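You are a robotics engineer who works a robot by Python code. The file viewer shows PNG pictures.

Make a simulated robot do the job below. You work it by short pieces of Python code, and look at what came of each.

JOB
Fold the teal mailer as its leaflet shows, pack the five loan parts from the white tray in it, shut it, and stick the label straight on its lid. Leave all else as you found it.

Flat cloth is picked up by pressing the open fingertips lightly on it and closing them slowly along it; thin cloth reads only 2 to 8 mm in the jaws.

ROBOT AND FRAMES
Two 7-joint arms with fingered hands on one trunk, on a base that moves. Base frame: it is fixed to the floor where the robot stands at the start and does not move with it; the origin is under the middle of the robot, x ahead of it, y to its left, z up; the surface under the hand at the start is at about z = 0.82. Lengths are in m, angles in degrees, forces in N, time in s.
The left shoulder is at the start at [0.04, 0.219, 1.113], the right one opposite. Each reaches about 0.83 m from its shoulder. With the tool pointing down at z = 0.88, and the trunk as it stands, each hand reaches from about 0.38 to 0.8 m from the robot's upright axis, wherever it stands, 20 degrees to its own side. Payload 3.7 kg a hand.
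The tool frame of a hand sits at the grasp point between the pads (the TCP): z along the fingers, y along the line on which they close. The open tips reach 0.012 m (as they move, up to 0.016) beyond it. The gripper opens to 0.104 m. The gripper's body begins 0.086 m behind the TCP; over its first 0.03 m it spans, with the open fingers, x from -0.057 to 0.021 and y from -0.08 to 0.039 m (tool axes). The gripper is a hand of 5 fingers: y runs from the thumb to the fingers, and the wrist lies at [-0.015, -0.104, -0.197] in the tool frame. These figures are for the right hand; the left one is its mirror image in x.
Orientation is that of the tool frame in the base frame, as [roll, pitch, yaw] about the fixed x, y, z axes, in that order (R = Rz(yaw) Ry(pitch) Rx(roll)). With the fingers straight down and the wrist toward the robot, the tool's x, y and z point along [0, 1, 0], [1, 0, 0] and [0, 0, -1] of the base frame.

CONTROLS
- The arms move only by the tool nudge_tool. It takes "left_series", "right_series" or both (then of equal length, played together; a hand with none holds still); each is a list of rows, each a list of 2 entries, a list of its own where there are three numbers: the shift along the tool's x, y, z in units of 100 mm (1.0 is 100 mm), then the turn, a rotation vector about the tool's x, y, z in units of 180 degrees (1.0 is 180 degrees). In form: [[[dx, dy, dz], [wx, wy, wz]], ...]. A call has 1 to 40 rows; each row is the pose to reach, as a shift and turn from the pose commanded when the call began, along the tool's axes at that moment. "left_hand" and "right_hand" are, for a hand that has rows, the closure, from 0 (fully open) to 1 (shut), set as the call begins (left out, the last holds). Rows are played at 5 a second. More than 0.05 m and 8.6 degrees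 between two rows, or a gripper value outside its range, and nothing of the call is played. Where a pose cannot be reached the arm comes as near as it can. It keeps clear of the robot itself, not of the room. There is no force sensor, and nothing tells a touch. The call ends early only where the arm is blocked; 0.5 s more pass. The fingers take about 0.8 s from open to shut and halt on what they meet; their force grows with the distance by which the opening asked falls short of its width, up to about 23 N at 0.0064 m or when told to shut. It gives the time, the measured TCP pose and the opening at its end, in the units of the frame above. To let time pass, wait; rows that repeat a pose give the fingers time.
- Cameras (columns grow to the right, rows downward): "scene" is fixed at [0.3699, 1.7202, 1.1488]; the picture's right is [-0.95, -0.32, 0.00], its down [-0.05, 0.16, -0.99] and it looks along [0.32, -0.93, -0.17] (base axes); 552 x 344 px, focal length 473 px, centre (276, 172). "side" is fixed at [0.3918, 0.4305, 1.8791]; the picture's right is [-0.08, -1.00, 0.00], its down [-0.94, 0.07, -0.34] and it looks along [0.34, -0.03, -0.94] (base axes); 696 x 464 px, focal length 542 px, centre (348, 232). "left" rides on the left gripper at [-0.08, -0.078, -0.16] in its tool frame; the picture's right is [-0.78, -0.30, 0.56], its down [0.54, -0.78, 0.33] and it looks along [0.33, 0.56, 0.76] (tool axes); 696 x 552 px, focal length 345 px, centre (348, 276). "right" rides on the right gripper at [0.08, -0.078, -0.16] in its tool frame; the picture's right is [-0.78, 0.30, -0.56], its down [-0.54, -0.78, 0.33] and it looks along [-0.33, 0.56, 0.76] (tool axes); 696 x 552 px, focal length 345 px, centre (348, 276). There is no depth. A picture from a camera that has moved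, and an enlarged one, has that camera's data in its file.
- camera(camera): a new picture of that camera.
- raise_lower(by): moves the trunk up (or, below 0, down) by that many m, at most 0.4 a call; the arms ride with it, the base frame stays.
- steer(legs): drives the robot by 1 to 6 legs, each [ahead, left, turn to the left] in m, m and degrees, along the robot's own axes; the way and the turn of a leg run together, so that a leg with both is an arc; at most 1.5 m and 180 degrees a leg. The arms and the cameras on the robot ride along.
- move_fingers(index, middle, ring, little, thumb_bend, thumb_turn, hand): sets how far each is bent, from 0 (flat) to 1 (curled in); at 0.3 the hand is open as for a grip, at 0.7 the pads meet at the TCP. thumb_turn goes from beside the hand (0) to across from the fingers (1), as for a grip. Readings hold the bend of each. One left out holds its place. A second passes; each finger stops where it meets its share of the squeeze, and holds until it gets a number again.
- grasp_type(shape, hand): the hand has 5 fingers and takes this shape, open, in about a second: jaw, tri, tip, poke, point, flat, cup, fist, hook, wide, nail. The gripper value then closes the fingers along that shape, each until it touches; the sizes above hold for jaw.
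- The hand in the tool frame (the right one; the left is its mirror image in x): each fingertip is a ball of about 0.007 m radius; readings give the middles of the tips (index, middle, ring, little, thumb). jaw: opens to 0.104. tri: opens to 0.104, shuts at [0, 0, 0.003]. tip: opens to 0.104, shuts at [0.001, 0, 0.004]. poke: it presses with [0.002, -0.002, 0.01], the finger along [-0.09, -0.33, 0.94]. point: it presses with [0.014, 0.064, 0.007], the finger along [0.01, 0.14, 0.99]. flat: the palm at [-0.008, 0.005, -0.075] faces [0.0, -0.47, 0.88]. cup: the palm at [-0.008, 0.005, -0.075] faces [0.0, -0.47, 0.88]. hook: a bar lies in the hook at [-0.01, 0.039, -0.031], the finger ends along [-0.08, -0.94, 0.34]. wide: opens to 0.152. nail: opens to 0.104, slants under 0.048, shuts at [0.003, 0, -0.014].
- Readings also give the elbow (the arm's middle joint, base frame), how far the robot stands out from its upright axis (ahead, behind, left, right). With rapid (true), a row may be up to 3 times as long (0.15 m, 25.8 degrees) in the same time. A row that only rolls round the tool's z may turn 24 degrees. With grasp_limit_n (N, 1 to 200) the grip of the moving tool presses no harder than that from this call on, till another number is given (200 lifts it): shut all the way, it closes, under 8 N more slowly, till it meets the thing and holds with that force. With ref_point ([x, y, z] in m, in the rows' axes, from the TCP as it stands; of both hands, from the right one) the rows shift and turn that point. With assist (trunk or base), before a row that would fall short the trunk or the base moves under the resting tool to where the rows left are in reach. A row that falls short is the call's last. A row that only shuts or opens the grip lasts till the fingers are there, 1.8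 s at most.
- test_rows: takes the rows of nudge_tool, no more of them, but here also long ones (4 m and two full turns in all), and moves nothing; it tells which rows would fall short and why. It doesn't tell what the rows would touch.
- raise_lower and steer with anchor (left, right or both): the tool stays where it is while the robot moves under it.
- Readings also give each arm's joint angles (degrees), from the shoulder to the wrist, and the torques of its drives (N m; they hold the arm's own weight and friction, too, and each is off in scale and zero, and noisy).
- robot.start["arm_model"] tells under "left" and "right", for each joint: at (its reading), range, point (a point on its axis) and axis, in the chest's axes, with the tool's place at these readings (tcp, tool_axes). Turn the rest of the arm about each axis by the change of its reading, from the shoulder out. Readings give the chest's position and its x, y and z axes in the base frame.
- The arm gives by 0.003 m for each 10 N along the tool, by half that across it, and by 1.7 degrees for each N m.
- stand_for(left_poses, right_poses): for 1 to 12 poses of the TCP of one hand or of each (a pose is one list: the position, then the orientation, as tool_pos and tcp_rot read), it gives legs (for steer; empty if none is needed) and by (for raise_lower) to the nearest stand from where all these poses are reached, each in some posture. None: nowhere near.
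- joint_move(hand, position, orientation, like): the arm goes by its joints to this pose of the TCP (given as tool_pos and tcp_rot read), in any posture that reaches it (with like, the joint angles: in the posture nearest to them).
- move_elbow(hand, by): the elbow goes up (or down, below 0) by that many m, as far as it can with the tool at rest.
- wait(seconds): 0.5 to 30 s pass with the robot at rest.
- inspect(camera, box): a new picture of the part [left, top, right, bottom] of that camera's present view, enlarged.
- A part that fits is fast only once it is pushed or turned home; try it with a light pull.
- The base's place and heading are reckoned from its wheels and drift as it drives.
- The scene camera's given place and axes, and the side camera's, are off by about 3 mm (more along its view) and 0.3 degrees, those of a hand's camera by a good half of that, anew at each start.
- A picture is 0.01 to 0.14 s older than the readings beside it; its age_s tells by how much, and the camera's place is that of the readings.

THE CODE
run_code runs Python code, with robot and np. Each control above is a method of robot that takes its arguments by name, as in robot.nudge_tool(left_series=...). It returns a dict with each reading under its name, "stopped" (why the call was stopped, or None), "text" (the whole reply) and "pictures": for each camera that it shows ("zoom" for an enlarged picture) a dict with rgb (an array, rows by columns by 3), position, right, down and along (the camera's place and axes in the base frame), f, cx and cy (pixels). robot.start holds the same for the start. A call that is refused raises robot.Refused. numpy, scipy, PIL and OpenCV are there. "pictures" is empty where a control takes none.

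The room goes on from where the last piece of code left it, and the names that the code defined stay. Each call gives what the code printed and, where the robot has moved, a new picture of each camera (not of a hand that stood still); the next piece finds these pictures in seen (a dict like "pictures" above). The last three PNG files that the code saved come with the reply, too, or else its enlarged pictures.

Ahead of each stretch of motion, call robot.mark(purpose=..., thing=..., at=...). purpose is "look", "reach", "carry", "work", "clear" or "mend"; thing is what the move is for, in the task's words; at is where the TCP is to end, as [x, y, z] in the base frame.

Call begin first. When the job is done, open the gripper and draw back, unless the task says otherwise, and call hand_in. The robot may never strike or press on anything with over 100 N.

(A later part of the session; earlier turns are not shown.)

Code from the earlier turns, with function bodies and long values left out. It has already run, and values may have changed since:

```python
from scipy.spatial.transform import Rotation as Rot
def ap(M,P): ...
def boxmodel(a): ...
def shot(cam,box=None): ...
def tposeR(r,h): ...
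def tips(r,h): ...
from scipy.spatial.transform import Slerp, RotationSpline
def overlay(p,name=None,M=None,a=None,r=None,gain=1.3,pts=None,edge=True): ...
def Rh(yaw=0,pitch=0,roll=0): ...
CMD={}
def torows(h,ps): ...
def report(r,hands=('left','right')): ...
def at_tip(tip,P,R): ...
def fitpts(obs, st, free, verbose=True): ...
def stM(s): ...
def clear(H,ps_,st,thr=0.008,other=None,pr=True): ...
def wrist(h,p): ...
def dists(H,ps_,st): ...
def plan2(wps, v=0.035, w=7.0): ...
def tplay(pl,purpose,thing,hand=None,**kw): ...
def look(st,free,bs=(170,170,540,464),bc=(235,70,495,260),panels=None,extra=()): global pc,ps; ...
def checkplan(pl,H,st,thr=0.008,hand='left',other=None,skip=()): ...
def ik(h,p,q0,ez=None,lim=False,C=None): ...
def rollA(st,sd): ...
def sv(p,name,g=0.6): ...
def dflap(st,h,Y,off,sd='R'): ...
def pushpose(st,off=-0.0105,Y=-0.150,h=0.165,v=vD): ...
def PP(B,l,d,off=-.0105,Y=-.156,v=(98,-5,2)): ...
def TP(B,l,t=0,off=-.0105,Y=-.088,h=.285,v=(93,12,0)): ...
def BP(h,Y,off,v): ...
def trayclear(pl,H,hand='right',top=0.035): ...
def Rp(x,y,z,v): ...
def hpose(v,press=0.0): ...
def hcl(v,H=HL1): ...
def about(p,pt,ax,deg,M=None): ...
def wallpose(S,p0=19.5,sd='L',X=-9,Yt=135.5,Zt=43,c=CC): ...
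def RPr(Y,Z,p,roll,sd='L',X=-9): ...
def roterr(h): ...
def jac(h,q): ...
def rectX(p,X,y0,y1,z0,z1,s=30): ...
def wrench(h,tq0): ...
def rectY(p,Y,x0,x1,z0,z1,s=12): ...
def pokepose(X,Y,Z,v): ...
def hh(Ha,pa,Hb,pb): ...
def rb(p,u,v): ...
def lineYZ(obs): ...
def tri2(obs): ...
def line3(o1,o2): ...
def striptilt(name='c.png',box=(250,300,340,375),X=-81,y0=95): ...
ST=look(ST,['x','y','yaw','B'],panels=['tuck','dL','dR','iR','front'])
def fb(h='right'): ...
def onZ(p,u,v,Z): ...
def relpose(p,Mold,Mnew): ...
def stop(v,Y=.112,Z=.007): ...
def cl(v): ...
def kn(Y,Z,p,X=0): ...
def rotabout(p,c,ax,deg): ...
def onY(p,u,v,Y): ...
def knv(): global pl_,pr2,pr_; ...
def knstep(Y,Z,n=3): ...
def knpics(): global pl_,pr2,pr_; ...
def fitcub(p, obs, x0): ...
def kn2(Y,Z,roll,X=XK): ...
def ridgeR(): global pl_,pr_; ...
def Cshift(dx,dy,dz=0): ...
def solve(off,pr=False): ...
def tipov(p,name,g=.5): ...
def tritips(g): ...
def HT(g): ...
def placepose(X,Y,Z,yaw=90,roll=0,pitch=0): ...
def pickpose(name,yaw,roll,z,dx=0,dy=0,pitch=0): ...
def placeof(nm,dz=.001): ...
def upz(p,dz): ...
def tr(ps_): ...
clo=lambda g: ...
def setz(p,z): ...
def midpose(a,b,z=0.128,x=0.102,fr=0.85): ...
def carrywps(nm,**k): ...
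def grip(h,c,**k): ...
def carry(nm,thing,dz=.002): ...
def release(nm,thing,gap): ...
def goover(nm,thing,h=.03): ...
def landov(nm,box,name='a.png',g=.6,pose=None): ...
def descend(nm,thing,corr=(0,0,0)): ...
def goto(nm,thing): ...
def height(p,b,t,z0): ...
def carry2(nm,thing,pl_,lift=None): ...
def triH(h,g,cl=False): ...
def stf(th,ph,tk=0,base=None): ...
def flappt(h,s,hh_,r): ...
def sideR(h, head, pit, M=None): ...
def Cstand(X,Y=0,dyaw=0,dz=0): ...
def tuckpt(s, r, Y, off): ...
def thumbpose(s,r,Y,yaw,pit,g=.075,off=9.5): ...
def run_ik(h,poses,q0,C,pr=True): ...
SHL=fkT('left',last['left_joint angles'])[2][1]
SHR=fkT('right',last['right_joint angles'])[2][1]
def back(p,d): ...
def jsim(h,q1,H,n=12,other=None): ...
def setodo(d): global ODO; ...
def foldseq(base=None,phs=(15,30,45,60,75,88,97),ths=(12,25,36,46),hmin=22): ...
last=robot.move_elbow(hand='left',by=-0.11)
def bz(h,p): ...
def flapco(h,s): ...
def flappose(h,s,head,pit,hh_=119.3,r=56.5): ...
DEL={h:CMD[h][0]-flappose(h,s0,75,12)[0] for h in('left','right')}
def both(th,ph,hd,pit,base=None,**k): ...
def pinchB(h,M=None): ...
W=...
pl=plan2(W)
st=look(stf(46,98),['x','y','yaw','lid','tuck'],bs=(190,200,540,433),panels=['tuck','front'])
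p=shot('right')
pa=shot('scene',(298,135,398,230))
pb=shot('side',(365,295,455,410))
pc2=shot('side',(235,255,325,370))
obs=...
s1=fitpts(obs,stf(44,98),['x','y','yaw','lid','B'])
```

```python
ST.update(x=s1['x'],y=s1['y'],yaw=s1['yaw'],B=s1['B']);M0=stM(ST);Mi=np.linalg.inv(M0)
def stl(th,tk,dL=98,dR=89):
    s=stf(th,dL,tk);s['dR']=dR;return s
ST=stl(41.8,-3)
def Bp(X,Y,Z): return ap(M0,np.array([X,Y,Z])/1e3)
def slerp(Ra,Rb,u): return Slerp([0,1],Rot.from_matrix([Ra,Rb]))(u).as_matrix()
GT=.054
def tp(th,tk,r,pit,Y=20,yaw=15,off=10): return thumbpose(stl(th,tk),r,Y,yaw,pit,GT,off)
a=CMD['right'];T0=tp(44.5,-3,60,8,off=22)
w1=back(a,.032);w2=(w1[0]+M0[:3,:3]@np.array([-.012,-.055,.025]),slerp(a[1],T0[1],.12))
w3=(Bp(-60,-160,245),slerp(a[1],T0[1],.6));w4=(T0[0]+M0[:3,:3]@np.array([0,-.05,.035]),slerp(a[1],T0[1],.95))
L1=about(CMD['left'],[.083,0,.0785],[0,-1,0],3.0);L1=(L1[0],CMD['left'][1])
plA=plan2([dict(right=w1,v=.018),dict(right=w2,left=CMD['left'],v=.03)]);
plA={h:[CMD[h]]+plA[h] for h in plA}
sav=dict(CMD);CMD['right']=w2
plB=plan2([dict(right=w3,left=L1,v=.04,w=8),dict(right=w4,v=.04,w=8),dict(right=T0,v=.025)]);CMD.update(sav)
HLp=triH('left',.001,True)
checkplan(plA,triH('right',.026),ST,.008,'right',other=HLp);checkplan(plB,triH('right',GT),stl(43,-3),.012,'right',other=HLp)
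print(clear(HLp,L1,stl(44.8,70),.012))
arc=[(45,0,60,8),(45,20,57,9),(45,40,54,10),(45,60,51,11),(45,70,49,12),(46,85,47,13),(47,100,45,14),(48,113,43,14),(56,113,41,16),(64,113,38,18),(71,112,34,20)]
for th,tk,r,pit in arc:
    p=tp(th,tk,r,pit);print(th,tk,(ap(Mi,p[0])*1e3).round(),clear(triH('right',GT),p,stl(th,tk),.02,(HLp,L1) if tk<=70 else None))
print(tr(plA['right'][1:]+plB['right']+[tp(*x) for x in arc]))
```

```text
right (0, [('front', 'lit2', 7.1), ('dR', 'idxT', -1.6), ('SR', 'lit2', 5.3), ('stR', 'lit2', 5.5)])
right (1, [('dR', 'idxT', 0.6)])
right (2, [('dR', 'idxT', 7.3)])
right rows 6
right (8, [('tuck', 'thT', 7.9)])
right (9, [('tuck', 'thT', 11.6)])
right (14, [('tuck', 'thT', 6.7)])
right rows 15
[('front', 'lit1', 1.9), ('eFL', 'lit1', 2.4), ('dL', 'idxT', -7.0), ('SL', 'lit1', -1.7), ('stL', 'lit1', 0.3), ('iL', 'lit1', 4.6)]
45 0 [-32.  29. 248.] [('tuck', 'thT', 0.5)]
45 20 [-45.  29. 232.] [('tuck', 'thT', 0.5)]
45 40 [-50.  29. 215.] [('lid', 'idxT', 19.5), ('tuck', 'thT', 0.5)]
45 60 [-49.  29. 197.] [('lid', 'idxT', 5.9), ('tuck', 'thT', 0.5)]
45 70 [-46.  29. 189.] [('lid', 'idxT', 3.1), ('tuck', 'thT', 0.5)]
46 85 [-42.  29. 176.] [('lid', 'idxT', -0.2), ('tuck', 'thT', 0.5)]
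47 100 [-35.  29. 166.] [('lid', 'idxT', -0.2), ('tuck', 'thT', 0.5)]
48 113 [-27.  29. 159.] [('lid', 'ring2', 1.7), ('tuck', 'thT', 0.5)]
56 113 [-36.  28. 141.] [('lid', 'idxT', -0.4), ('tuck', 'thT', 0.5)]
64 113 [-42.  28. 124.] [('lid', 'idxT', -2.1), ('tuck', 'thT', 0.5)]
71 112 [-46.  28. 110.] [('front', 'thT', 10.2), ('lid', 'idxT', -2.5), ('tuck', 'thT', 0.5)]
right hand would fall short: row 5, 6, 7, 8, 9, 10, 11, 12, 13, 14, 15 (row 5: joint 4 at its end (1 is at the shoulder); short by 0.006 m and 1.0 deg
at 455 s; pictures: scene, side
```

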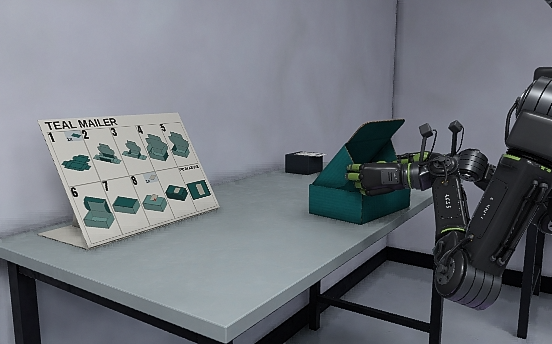

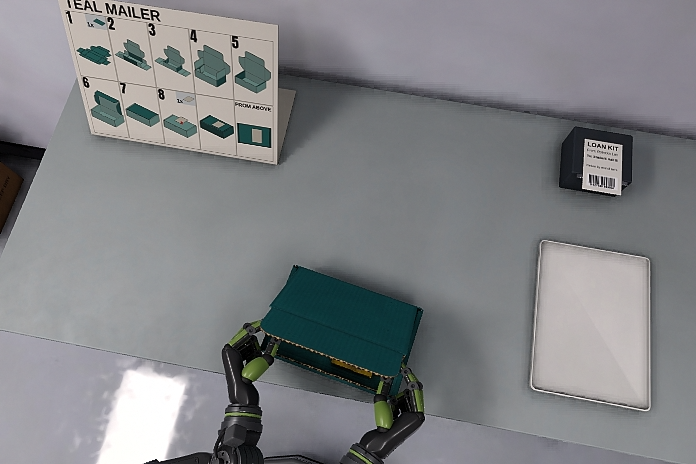

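```python
GT=.056
T0=tp(42,-3,60,8,off=20)
w1=back(a,.028);w2=(w1[0]+M0[:3,:3]@np.array([-.002,-.052,.018]),sideR('right',38,18))
Rm=M0[:3,:3]@Rh(50,20,0)
w3=(Bp(-20,-185,225),slerp(w2[1],Rm,.65));w4=(Bp(-15,-70,292),slerp(Rm,T0[1],.6))
plA=plan2([dict(right=w1,v=.018),dict(right=w2,v=.03)]);plA={h:[CMD[h]]+plA[h] for h in plA}
sav=dict(CMD);CMD['right']=w2
plB=plan2([dict(right=w3,v=.04,w=8),dict(right=w4,v=.04,w=8),dict(right=upz(T0,.015),v=.035,w=8),dict(right=T0,v=.015)]);CMD.update(sav)
checkplan(plA,triH('right',.026),ST,.008,'right',other=HLp);checkplan(plB,triH('right',GT),stl(42,-3),.015,'right',other=HLp)
print([round(np.linalg.norm(wrist('right',p)-SHR),3) for p in plA['right']+plB['right']])
arc=[(42,0,60,8),(42,20,57,9),(42.5,40,54,10),(43,60,51,11),(43,70,49,12),(44,85,47,13),(45,100,45,14),(47,113,43,14),(56,113,41,16),(64,113,38,19),(71,112,34,22)]
t=robot.test_rows(right_series=torows('right',plA['right'][1:]+plB['right']+[tp(*x) for x in arc]));print(t['text'])
```

```text
right (0, [('front', 'lit2', 7.1), ('dR', 'idxT', -1.6), ('SR', 'lit2', 5.3), ('stR', 'lit2', 5.5)])
right (1, [('dR', 'idxT', 1.0)])
right rows 6
right (17, [('tuck', 'thT', 10.5)])
right rows 18
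[np.float64(0.312), np.float64(0.302), np.float64(0.287), np.float64(0.261), np.float64(0.241), np.float64(0.236), np.float64(0.239), np.float64(0.244), np.float64(0.252), np.float64(0.261), np.float64(0.272), np.float64(0.285), np.float64(0.299), np.float64(0.315), np.float64(0.332), np.float64(0.346), np.float64(0.355), np.float64(0.369), np.float64(0.389), np.float64(0.406), np.float64(0.422), np.float64(0.44), np.float64(0.443), np.float64(0.439)]
every row is in reach
right fingertips at the last pose, as now bent (base frame): [[0.537, 0.475, 0.933], [0.532, 0.457, 0.931], [0.496, 0.447, 0.993], [0.49, 0.435, 0.997], [0.52, 0.468, 0.928]]
at 455 s; pictures: scene, side
```

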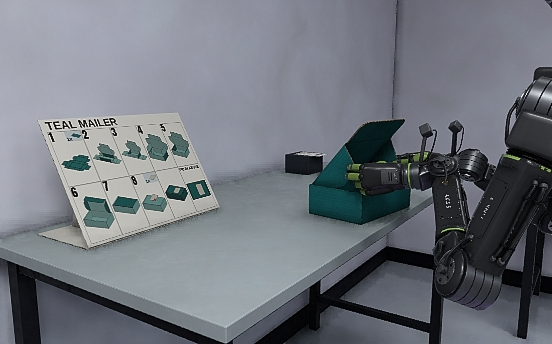

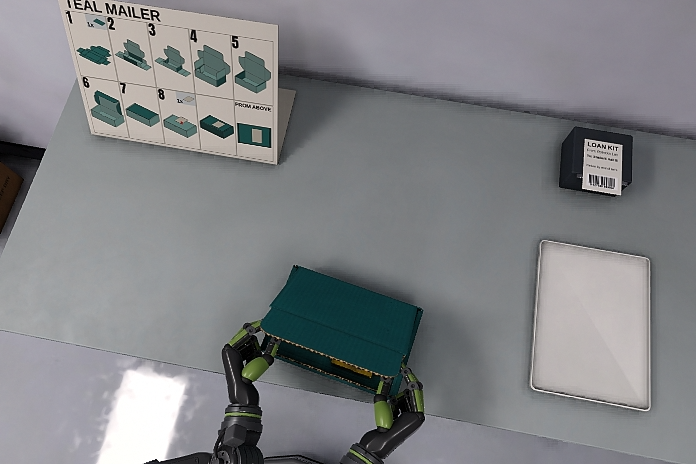

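```python
Yb=M0[:3,1]
Lo=(CMD['left'][0]+Yb*.0135,CMD['left'][1]);Ro=(CMD['right'][0]-Yb*.0125,CMD['right'][1])
pl=plan2([dict(left=Lo,right=Ro,v=.007)])
tplay(pl,'work','dust flaps','left')
for h in('left','right'): print(h,last[h+'_fingertips'],pinchB(h).round(1))
tq={h:np.array(last[h+'_joint torques']) for h in DEL}
pa=shot('scene',(298,135,398,230));overlay(pa,'a.png',M0,ST,last)
pb=shot('side',(365,295,455,410));sv(pb,'b.png',.5)
```

```text
left TCP [ 88.1 682.1 125.1] err [-2.   2.5  2.8] rot err 0.3 gap 0.0 q [14.9, 18.8, -45.2, 127.3, -47.0, -80.9, 140.4] elbow [-243.  916.    8.]
right TCP [ 53.9 446.4 124.2] err [-1.8 -0.1  1.9] rot err 0.6 gap 0.0004 q [14.1, 19.8, -44.2, 127.9, -46.7, -80.2, 140.5] elbow [-335.  303.    6.]
left [[-0.0099, 0.005, 0.0039], [0.0078, 0.0044, 0.004], [0.0256, -0.0034, -0.0659], [0.0372, -0.0054, -0.0711], [-0.0018, -0.0091, 0.0041]] [-38.2 115.3 122.8]
right [[0.0076, 0.0051, 0.0032], [-0.0099, 0.004, 0.0042], [-0.0253, -0.0043, -0.0647], [-0.0366, -0.006, -0.0703], [-0.0001, -0.0081, 0.0025]] [ -37.6 -116.4  120.1]
at 455 s; pictures: scene, right, left, side, a.png, b.png
```

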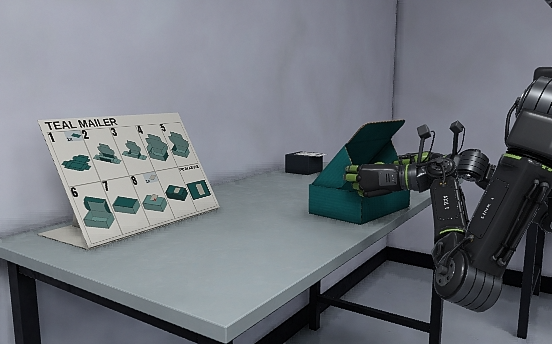

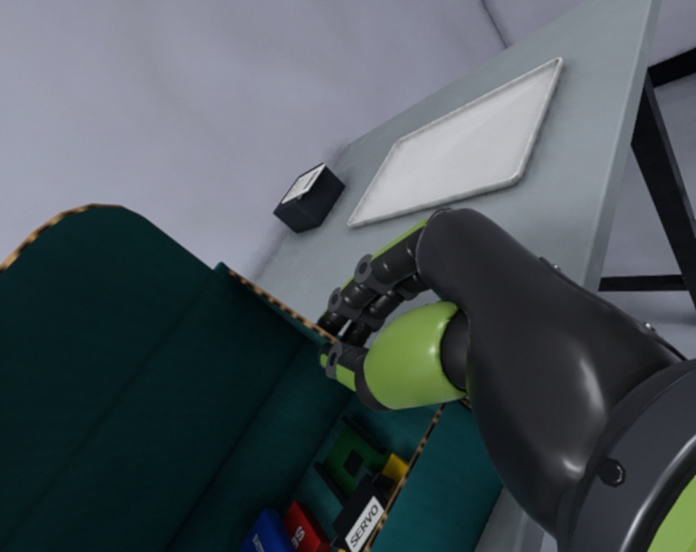

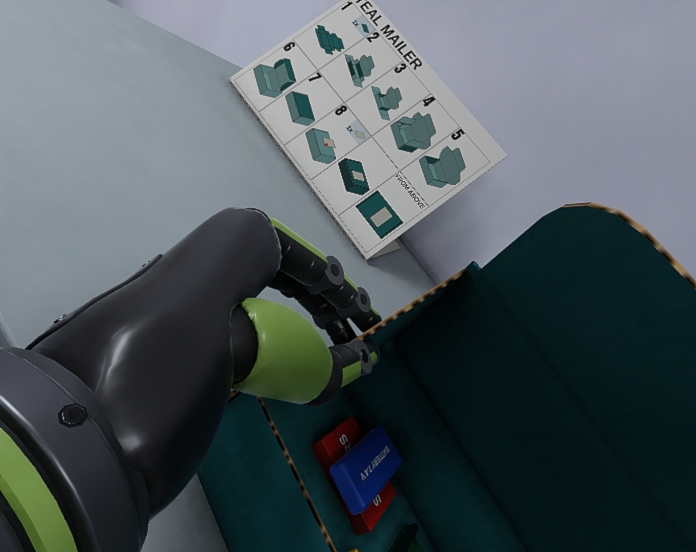

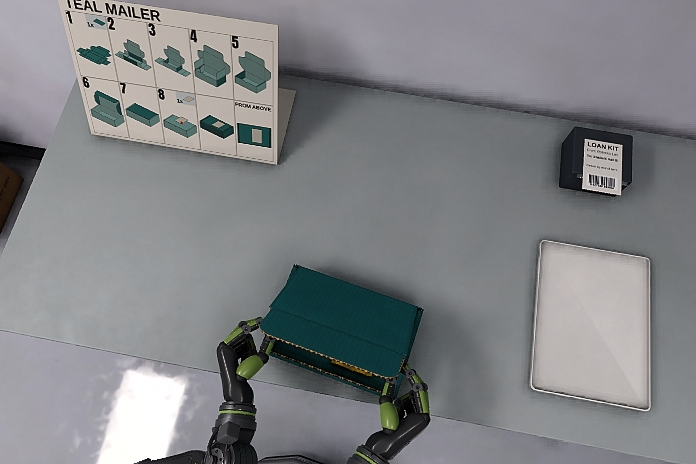

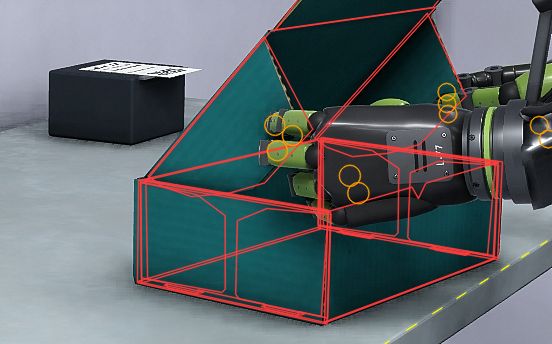

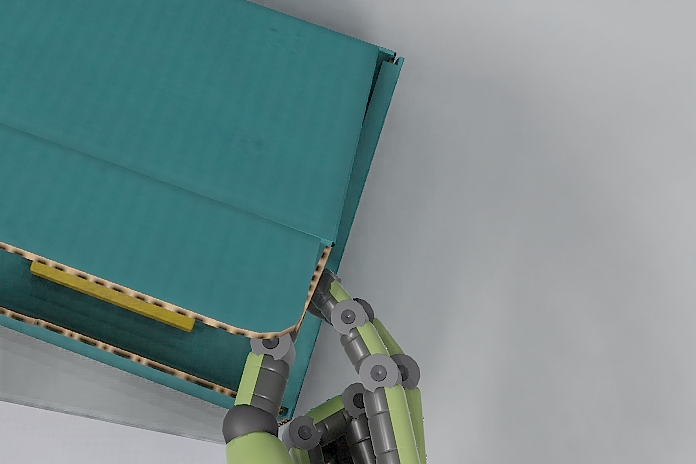

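```python
ST=stl(42.4,-3,89,89)
def stl(th,tk,dL=89,dR=89):
    s=stf(th,dL,tk);s['dR']=dR;return s
a=CMD['right'];T0=tp(42.4,-3,60,8,off=20)
w1=back(a,.026);w2=(w1[0]+M0[:3,:3]@np.array([0,-.042,.018]),sideR('right',38,18))
plA=plan2([dict(right=w1,v=.018),dict(right=w2,v=.03)]);plA={h:[CMD[h]]+plA[h] for h in plA}
checkplan(plA,triH('right',.022),ST,.006,'right',other=HLp)
tplay(plA,'clear','right dust flap','right',rh=clo(.022));report(last,['left']);print(wrench('left',tq['left']))
pa=shot('scene',(298,135,398,230));overlay(pa,'a.png',M0,ST,last)
pb=shot('side',(365,295,455,410));sv(pb,'b.png',.5)
p=shot('right');sv(p,'c.png',.5)
```

```text
right (1, [('dR', 'thT', 4.3)])
right (2, [('dR', 'thT', 4.6)])
right rows 6
right TCP [ 22.  399.3 146. ] err [-2.4  0.4  1.2] rot err 0.3 gap 0.0219 q [12.9, 43.6, -31.1, 141.9, -12.1, -73.0, 133.8] elbow [-370.  191.   68.]
left TCP [ 89.2 680.1 123.8] err [-0.9  0.5  1.5] rot err 0.1 gap 0.0 q [14.9, 18.9, -45.2, 127.2, -46.8, -80.7, 140.3] elbow [-243.  916.    8.]
(array([ 0.7, -2.3,  0. ]), array([0.08, 0.38, 0.63]))
at 458 s; pictures: scene, right, side, a.png, b.png, c.png
```

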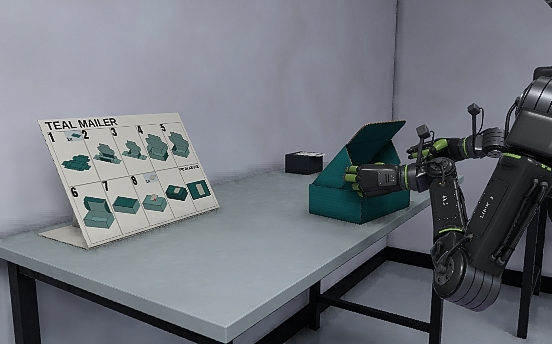

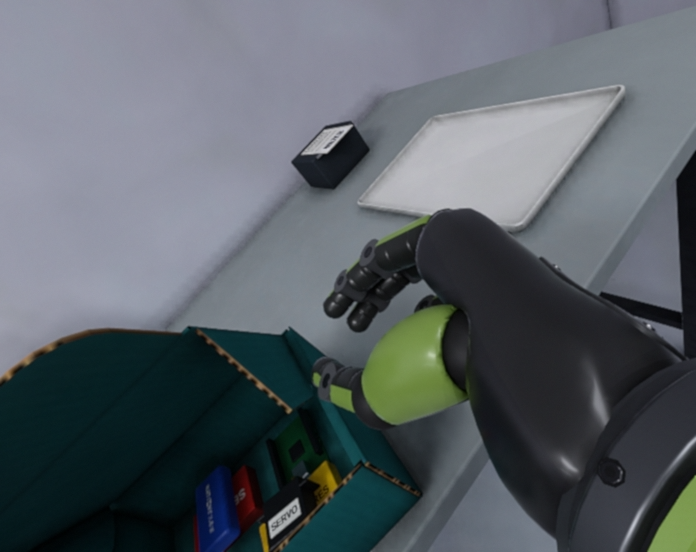

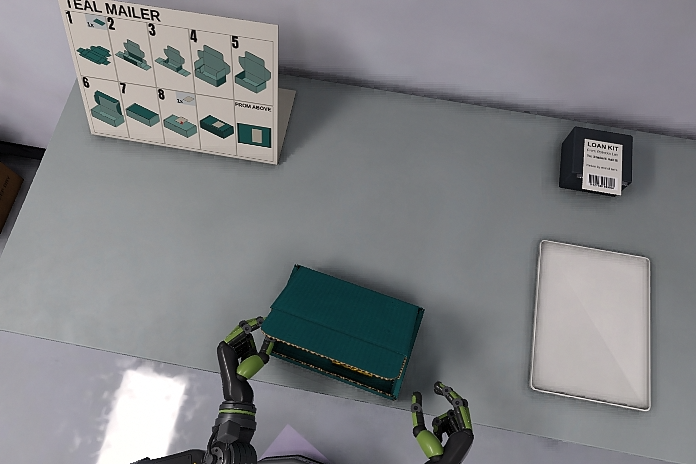

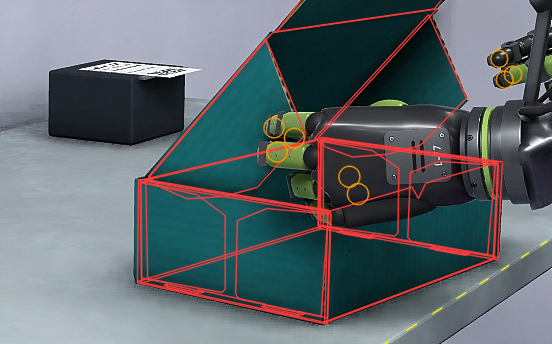

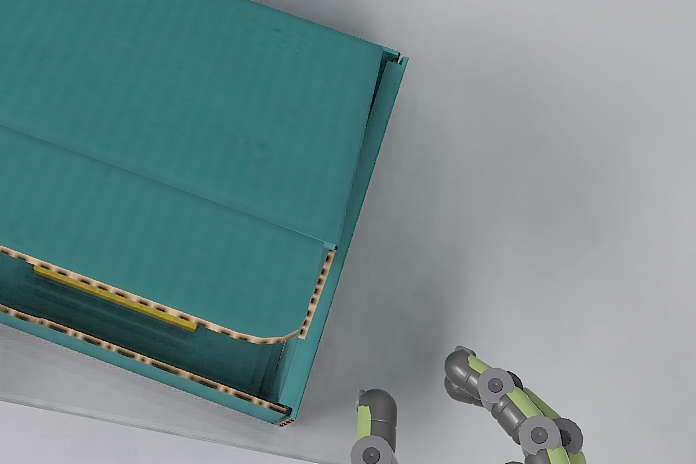

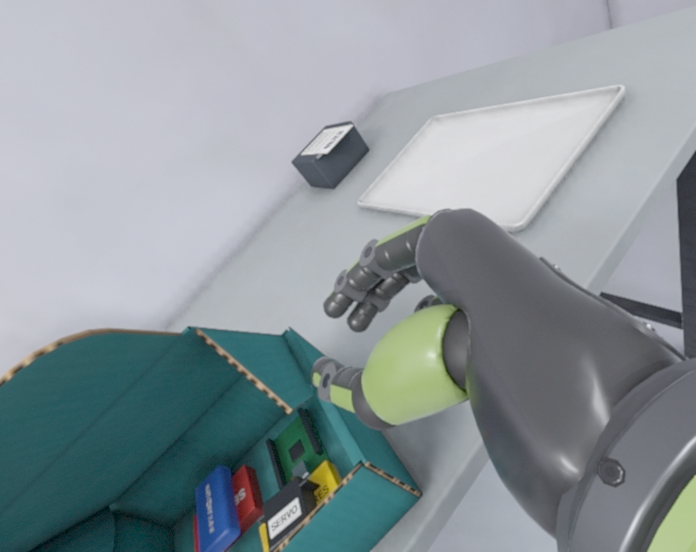

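```python
def refit(st,free,obs):
    global ST,M0,Mi
    s=fitpts(obs,st,free);ST=s;M0=stM(ST);Mi=np.linalg.inv(M0);return s
pc2=shot('side',(235,255,325,370));sv(pc2,'c.png',.5)
ST['y']-=.0018;M0=stM(ST);Mi=np.linalg.inv(M0)
T0=tp(43,-3,60,8,off=20)
w3=(Bp(-20,-185,225),slerp(CMD['right'][1],Rm,.65));w4=(Bp(-15,-70,292),slerp(Rm,T0[1],.6))
plB=plan2([dict(right=w3,v=.04,w=8),dict(right=w4,v=.04,w=8),dict(right=upz(T0,.015),v=.035,w=8),dict(right=T0,v=.015)])
checkplan(plB,triH('right',GT),stl(43,-3),.012,'right',other=HLp)
tplay(plB,'reach','tuck flap','right',rh=clo(GT));print(last['right_fingertips'])
pa=shot('scene',(298,85,428,225));overlay(pa,'a.png',M0,stl(43,-3),last)
pb=shot('side',(240,250,440,410));overlay(pb,'b.png',M0,stl(43,-3),last)
```

```text
right (17, [('tuck', 'thT', 10.5)])
right rows 18
right TCP [100.9 588.2 264.2] err [ 0.7  0.6 -0.3] rot err 0.3 gap 0.0545 q [96.9, 16.7, -70.6, 97.6, 58.2, -90.6, 61.5] elbow [-117.  294.  342.]
[[0.009, 0.0359, 0.0045], [-0.0089, 0.0351, 0.0044], [-0.0256, -0.0066, -0.0554], [-0.0373, -0.0087, -0.0618], [0.0001, -0.0361, 0.0035]]
at 463 s; pictures: scene, right, side, c.png, a.png, b.png
```

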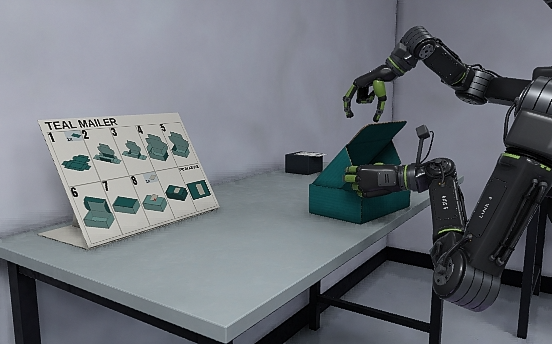

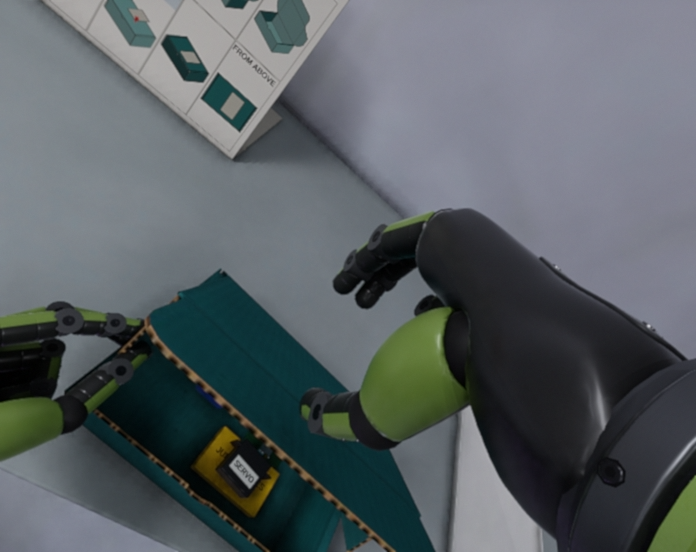

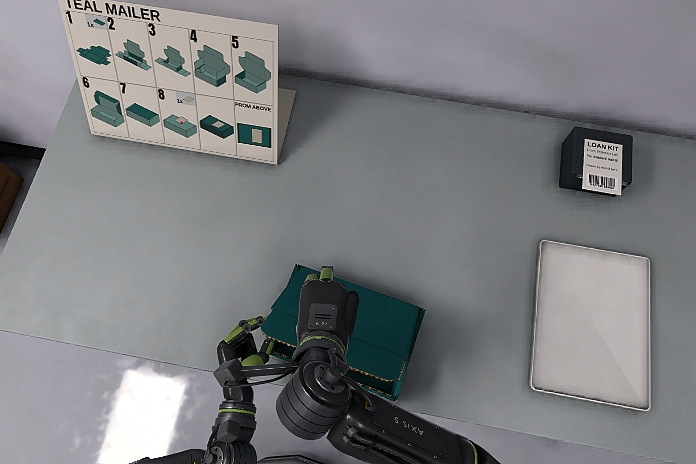

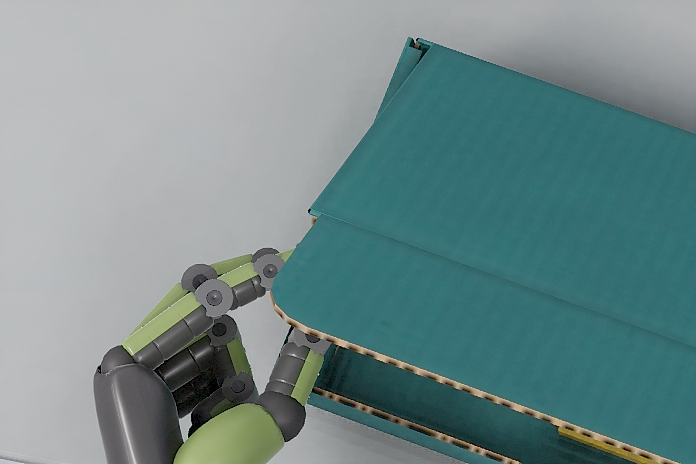

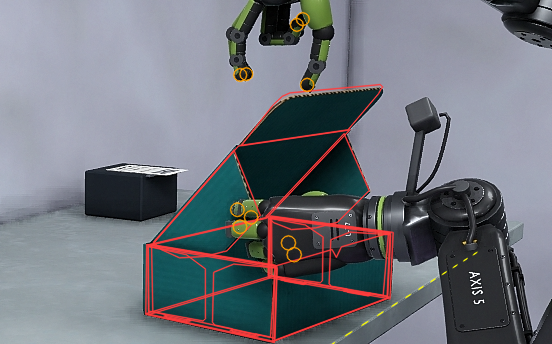

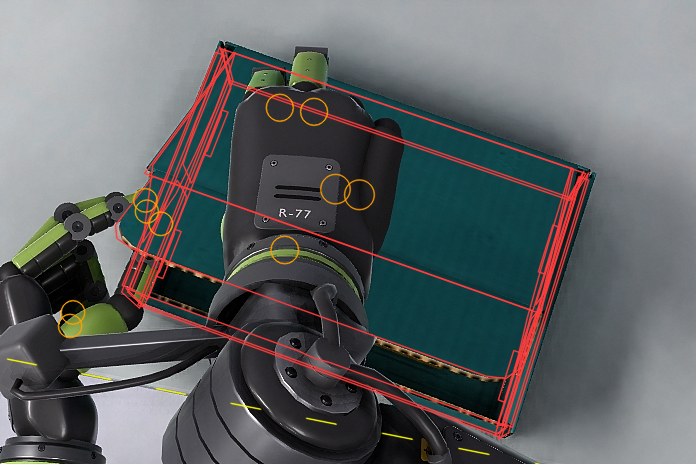

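```python
arc1=[(43.3,0,57,8),(43.5,18,55,9),(43.7,36,52,10),(44,54,50,11),(44,72,48,12)]
pl=plan2([dict(right=tp(*x),v=.012) for x in arc1])
checkplan(pl,triH('right',GT),stl(43,-3),-1,'right',other=HLp)
tq={h:np.array(last[h+'_joint torques']) for h in DEL}
tplay(pl,'work','tuck flap','right');report(last,['left']);print(last['right_fingertips'],wrench('left',tq['left']),pinchB('left'))
pa=shot('scene',(298,105,418,225));overlay(pa,'a.png',M0,stl(44,72),last)
pb=shot('side',(240,250,440,410));overlay(pb,'b.png',M0,stl(44,72),last)
```

```text
right rows 8
right TCP [ 72.8 592.4 198.4] err [-0.8  0.9  4.3] rot err 0.4 gap 0.0563 q [90.9, 20.2, -76.1, 110.9, 48.7, -89.3, 72.0] elbow [-120.  278.  305.]
left TCP [ 89.8 680.  122.7] err [-0.3  0.5  0.4] rot err 0.2 gap 0.0001 q [15.1, 18.7, -45.2, 127.4, -46.6, -81.0, 139.8] elbow [-242.  918.    4.]
[[0.009, 0.0359, 0.0045], [-0.0089, 0.0351, 0.0044], [-0.0256, -0.0066, -0.0554], [-0.0373, -0.0087, -0.0618], [0.0001, -0.0361, 0.0035]] (array([0.2, 0.3, 7.3]), array([0.02, 0.07, 0.11])) [-37.5955 114.5938 119.2313]
at 465 s; pictures: scene, right, side, a.png, b.png
```

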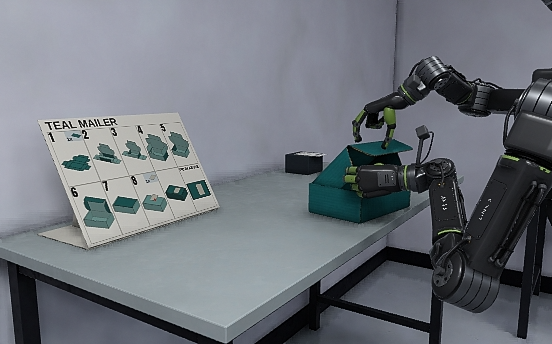

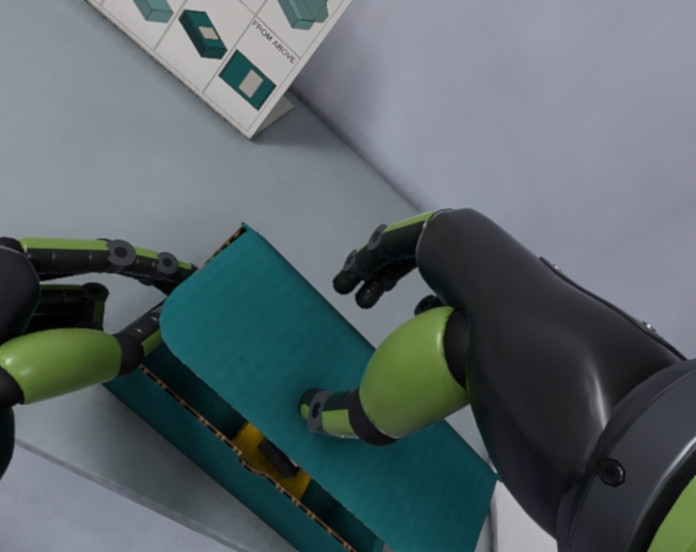

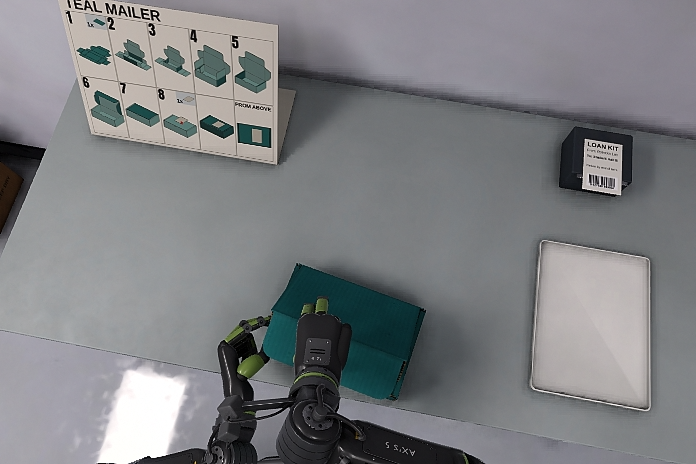

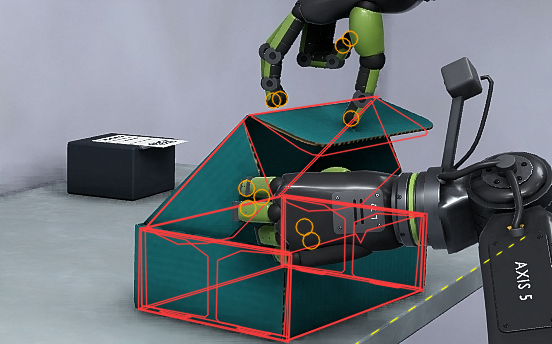

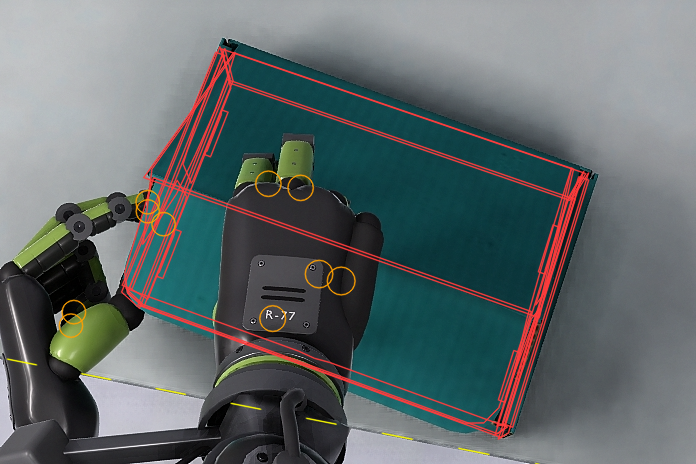

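```python
pa=shot('scene',(298,125,428,230));sv(pa,'a.png',.5)
pb=shot('side',(345,290,445,410));sv(pb,'b.png',.5)
pc2=shot('side',(235,250,325,370));sv(pc2,'c.png',.5)
```

```text
at 465 s; pictures: a.png, b.png, c.png
```

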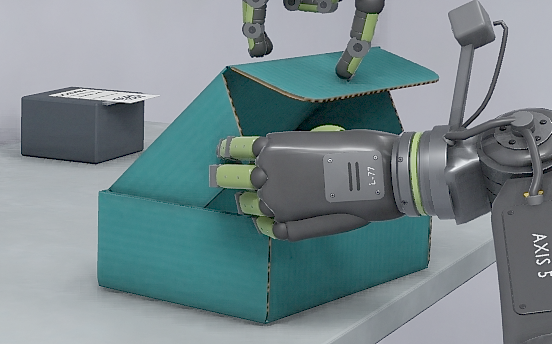

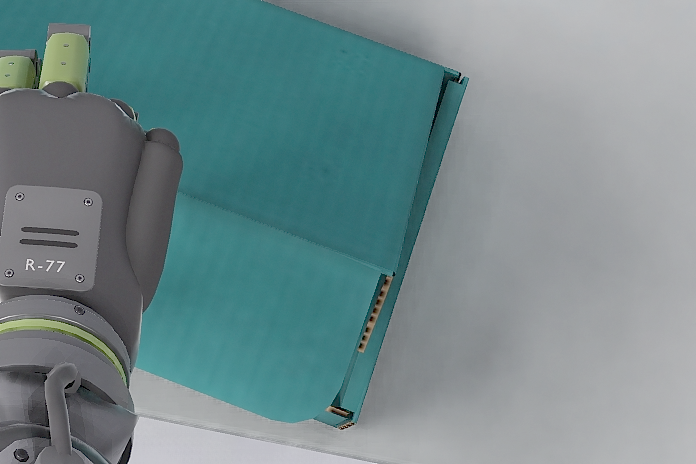

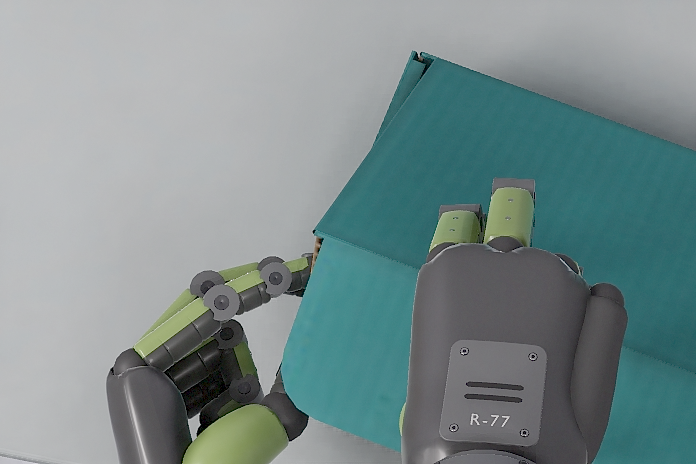

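```python
obs=[('lid',(321,-115,-3),pb,394,275),('lid',(321,115,-3),pc2,314,233),('back',(160,-123,-3),pb,460,72),('back',(160,123,-3),pc2,421,53),
 ('SL',(-83,126,-3),pa,266,323),('SL',(83,126,-3),pa,99,285),('SL',(83,205,-3),pa,99,192),('lid',(321,115,-3),pa,225,67),('tuck',(393,95,-1.5),pa,320,101),('tuck',(393,-95,-1.5),pa,437,81)]
refit(stl(44,63),['x','y','yaw','lid','B','tuck'],obs)
print('theta',ST['lid']+ST['B']-90)
def tuckco(s):
    t=ap(np.linalg.inv(stM(s)@boxmodel(s)['tuck'][0]),tips(last,'right')[4])*1e3;return (t-[321,0,-1.5]).round(1)
print(tuckco(ST))
HRt=triH('right',GT)
for yaw,pit,gap,Yf in[(-45,10,.075,92),(-50,0,.075,92),(-55,15,.075,90),(-60,10,.06,85),(-70,20,.022,80),(-80,25,.022,75)]:
    H=triH('left',gap);R=M0[:3,:3]@Rh(yaw,pit,0)
    tipI=np.array([-.008,gap/2+.007,.004])
    for X in np.arange(130,80,-1.):
        p=at_tip(tipI,Bp(X,Yf,52),R)
        if dists(H,p,ST)['back'].min()<0.0: break
    q,e,el=ik('left',p,[60,30,-50,90,60,-70,60],lim=True)
    print(yaw,pit,gap,X,clear(H,p,ST,.012,(HRt,tp(47,113,43,14))),'ws %.3f'%np.linalg.norm(wrist('left',p)-SHL),q.round(),round(e,1))
```

```text
{'x': 0.1142, 'y': 0.554, 'yaw': -9.5, 'lid': 46.3, 'B': 89.3, 'tuck': 61.8} res mm [-0.2, -1.3, 0.0, -0.3, 0.4, 0.0, 0.8, 0.6, 0.3, 1.4, -1.1, 1.7, -0.2, 1.7, 1.1, 0.2, -1.4, 1.0, 1.9, -0.9]
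theta 45.64580439739632
[47.2 21.9 -9.7]
-45 10 0.075 91.0 [('back', 'idx2', -1.0), ('lid', 'idx2', -0.7), ('eBL', 'ring1', 11.1), ('SL', 'ring1', 8.0), ('stL', 'ring2', 10.6)] ws 0.488 [ 60.  34. -52.  82.  71. -58. -12.] 0.0
-50 0 0.075 90.0 [('back', 'idxT', -0.6), ('lid', 'idx2', 1.3)] ws 0.517 [ 66.  28. -53.  72.  73. -70. -19.] 0.0
-55 15 0.075 93.0 [('back', 'idx2', -0.3), ('lid', 'idx2', -0.0)] ws 0.513 [ 56.  30. -43.  74.  80. -60. -35.] 0.0
-60 10 0.06 90.0 [('back', 'idxT', -0.6), ('lid', 'idx2', 0.2), ('SL', 'ring2', 11.9)] ws 0.532 [ 61.  26. -44.  67.  80. -67. -39.] 0.0
-70 20 0.022 99.0 [('back', 'th2', -0.6), ('lid', 'idx2', 9.3), ('eBL', 'th2', 0.7), ('SL', 'th1', -1.5), ('stL', 'th1', 8.0), ('iL', 'th2', 5.5)] ws 0.572 [ 61.  17. -33.  49.  87. -72. -63.] 0.0
-80 25 0.022 91.0 [('back', 'th2', -0.8), ('lid', 'idx2', -0.1), ('eBL', 'th1', -0.4), ('SL', 'th1', -2.8), ('stL', 'th1', 8.9), ('iL', 'th1', 5.0)] ws 0.597 [ 66.  12. -27.  33.  90. -81. -80.] 0.0
at 465 s; pictures: none, as the robot has not moved
```

```python
GL=.075;HLs=triH('left',GL)
RS=M0[:3,:3]@Rh(-48,0,0);tipI=np.array([-.008,GL/2+.007,.004])
STOP=at_tip(tipI,Bp(91,92,56),RS)
a=CMD['left']
w1=back(a,.024);w2=(w1[0]+M0[:3,:3]@np.array([0,.048,.006]),sideR('left',38,16))
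plA=plan2([dict(left=w1,v=.016),dict(left=w2,v=.028)]);plA={h:[CMD[h]]+plA[h] for h in plA}
sav=dict(CMD);CMD['left']=w2
Xb=M0[:3,0];Yb=M0[:3,1]
w3=(Bp(5,205,135),slerp(w2[1],RS,.55));w4=(STOP[0]+Xb*.012+Yb*.035+[0,0,.055],slerp(w2[1],RS,.97));w5=(STOP[0]+Xb*.008+Yb*.004+[0,0,.006],RS)
plB=plan2([dict(left=w3,v=.04,w=8),dict(left=w4,v=.035,w=8),dict(left=w5,v=.022),dict(left=STOP,v=.006)]);CMD.update(sav)
checkplan(plA,triH('left',.020),ST,.008,'left',other=HRt);checkplan(plB,HLs,ST,.012,'left',other=HRt)
print([float(round(np.linalg.norm(wrist('left',p)-SHL),3)) for p in plA['left']+plB['left']])
print(robot.test_rows(left_series=torows('left',plA['left'][1:]+plB['left']))['text'])
```

```text
left (0, [('dL', 'thT', 4.6)])
left (1, [('dL', 'thT', 3.7)])
left (2, [('dL', 'thT', 4.7)])
left (3, [('dL', 'thT', 6.7)])
left rows 7
left (16, [('back', 'idxT', 10.9)])
left (17, [('back', 'idxT', 7.3), ('lid', 'idx2', 10.0)])
left (18, [('back', 'idxT', 3.0), ('lid', 'idx2', 5.9)])
left (19, [('back', 'idxT', 0.3), ('lid', 'idx2', 3.1)])
left rows 20
[0.307, 0.3, 0.287, 0.273, 0.259, 0.252, 0.253, 0.257, 0.268, 0.282, 0.298, 0.316, 0.335, 0.355, 0.376, 0.397, 0.421, 0.445, 0.469, 0.491, 0.509, 0.522, 0.523, 0.522, 0.52, 0.516, 0.514]
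every row is in reach
left fingertips at the last pose, as now bent (base frame): [[0.668, 0.502, 0.879], [0.685, 0.507, 0.879], [0.698, 0.52, 0.949], [0.709, 0.524, 0.954], [0.673, 0.518, 0.88]]
at 465 s; pictures: scene, side
```

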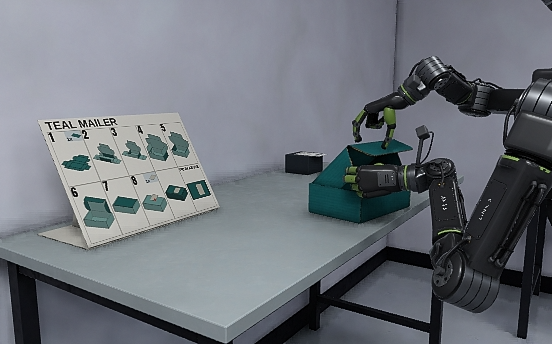

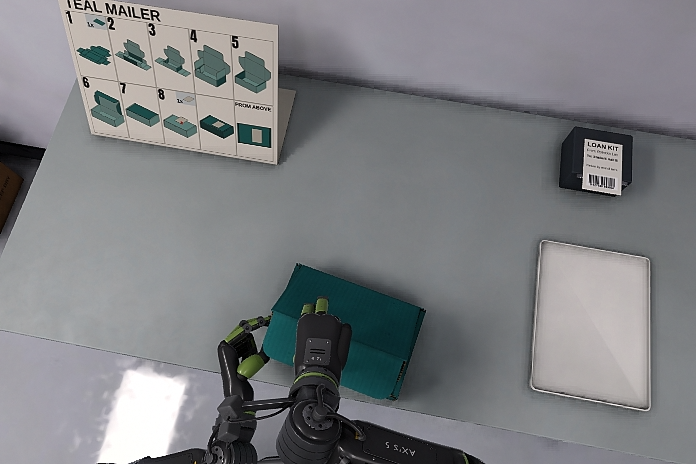

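```python
tplay(plA,'clear','left dust flap','left',lh=clo(.020),grasp_limit_n=200);report(last,['right'])
pa=shot('scene',(298,125,428,230));overlay(pa,'a.png',M0,ST,last)
pb=shot('side',(345,290,445,410));overlay(pb,'b.png',M0,ST,last)
pc2=shot('side',(235,250,325,370));sv(pc2,'c.png',.5)
```

```text
left TCP [ 76.8 738.4 133.8] err [-0.7 -0.4  1.4] rot err 0.1 gap 0.0214 q [11.1, 45.2, -32.0, 139.1, -14.5, -65.8, 137.6] elbow [-258. 1048.   73.]
right TCP [ 72.8 591.  195.5] err [-0.8 -0.5  1.4] rot err 0.5 gap 0.0565 q [90.3, 20.3, -76.6, 111.0, 48.2, -88.9, 72.1] elbow [-120.  276.  303.]
at 468 s; pictures: scene, left, side, a.png, b.png, c.png
```

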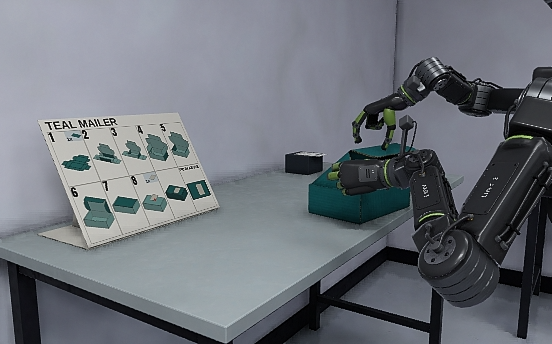

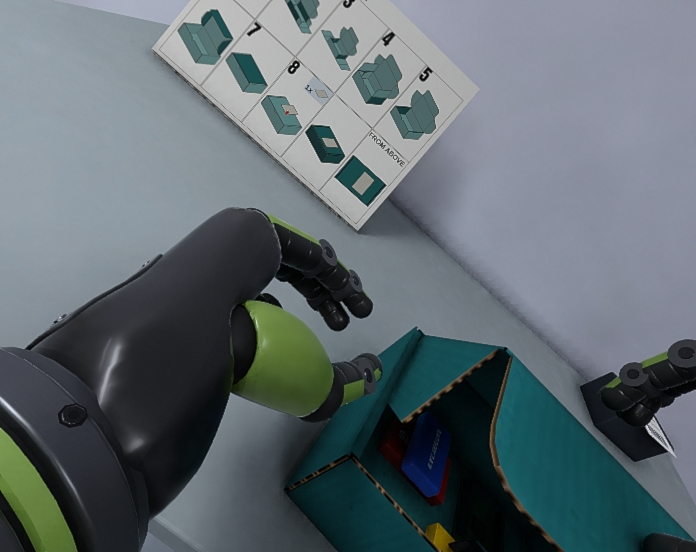

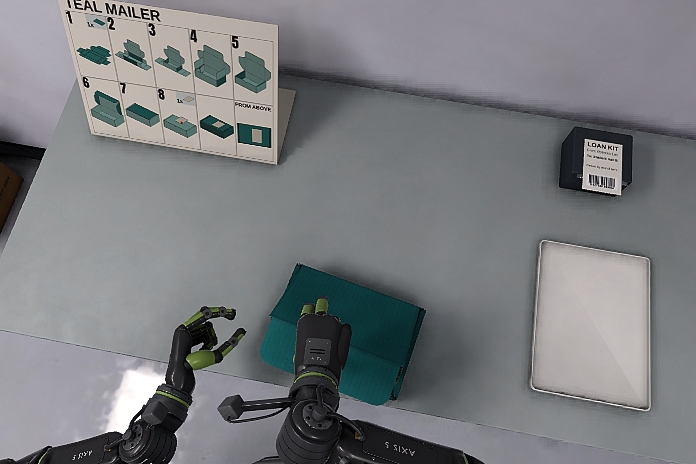

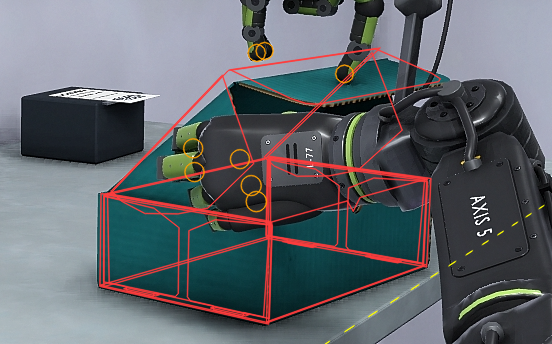

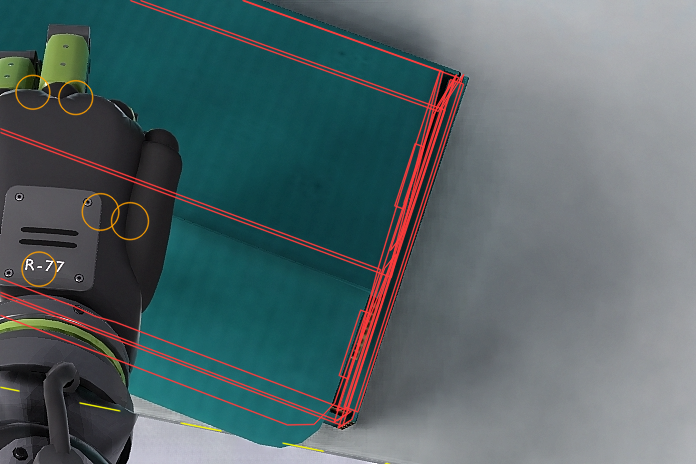

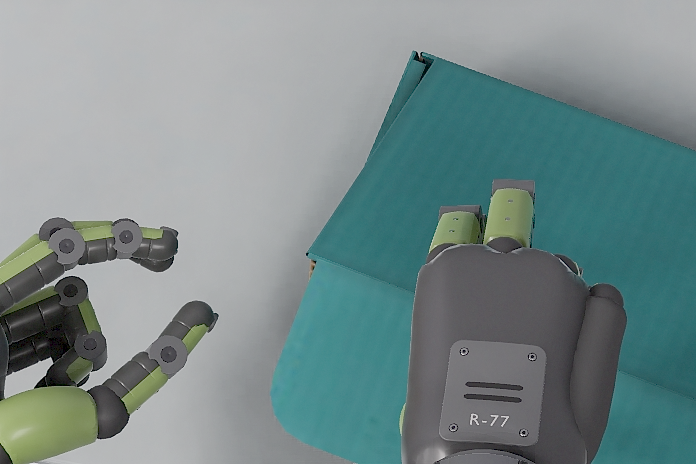

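```python
pa=shot('scene',(298,125,428,230));sv(pa,'a.png',.5)
pb=shot('side',(345,300,445,420));sv(pb,'b.png',.5)
pl_=shot('left',(380,300,620,552));sv(pl_,'c.png',.5)
```

```text
at 468 s; pictures: a.png, b.png, c.png
```

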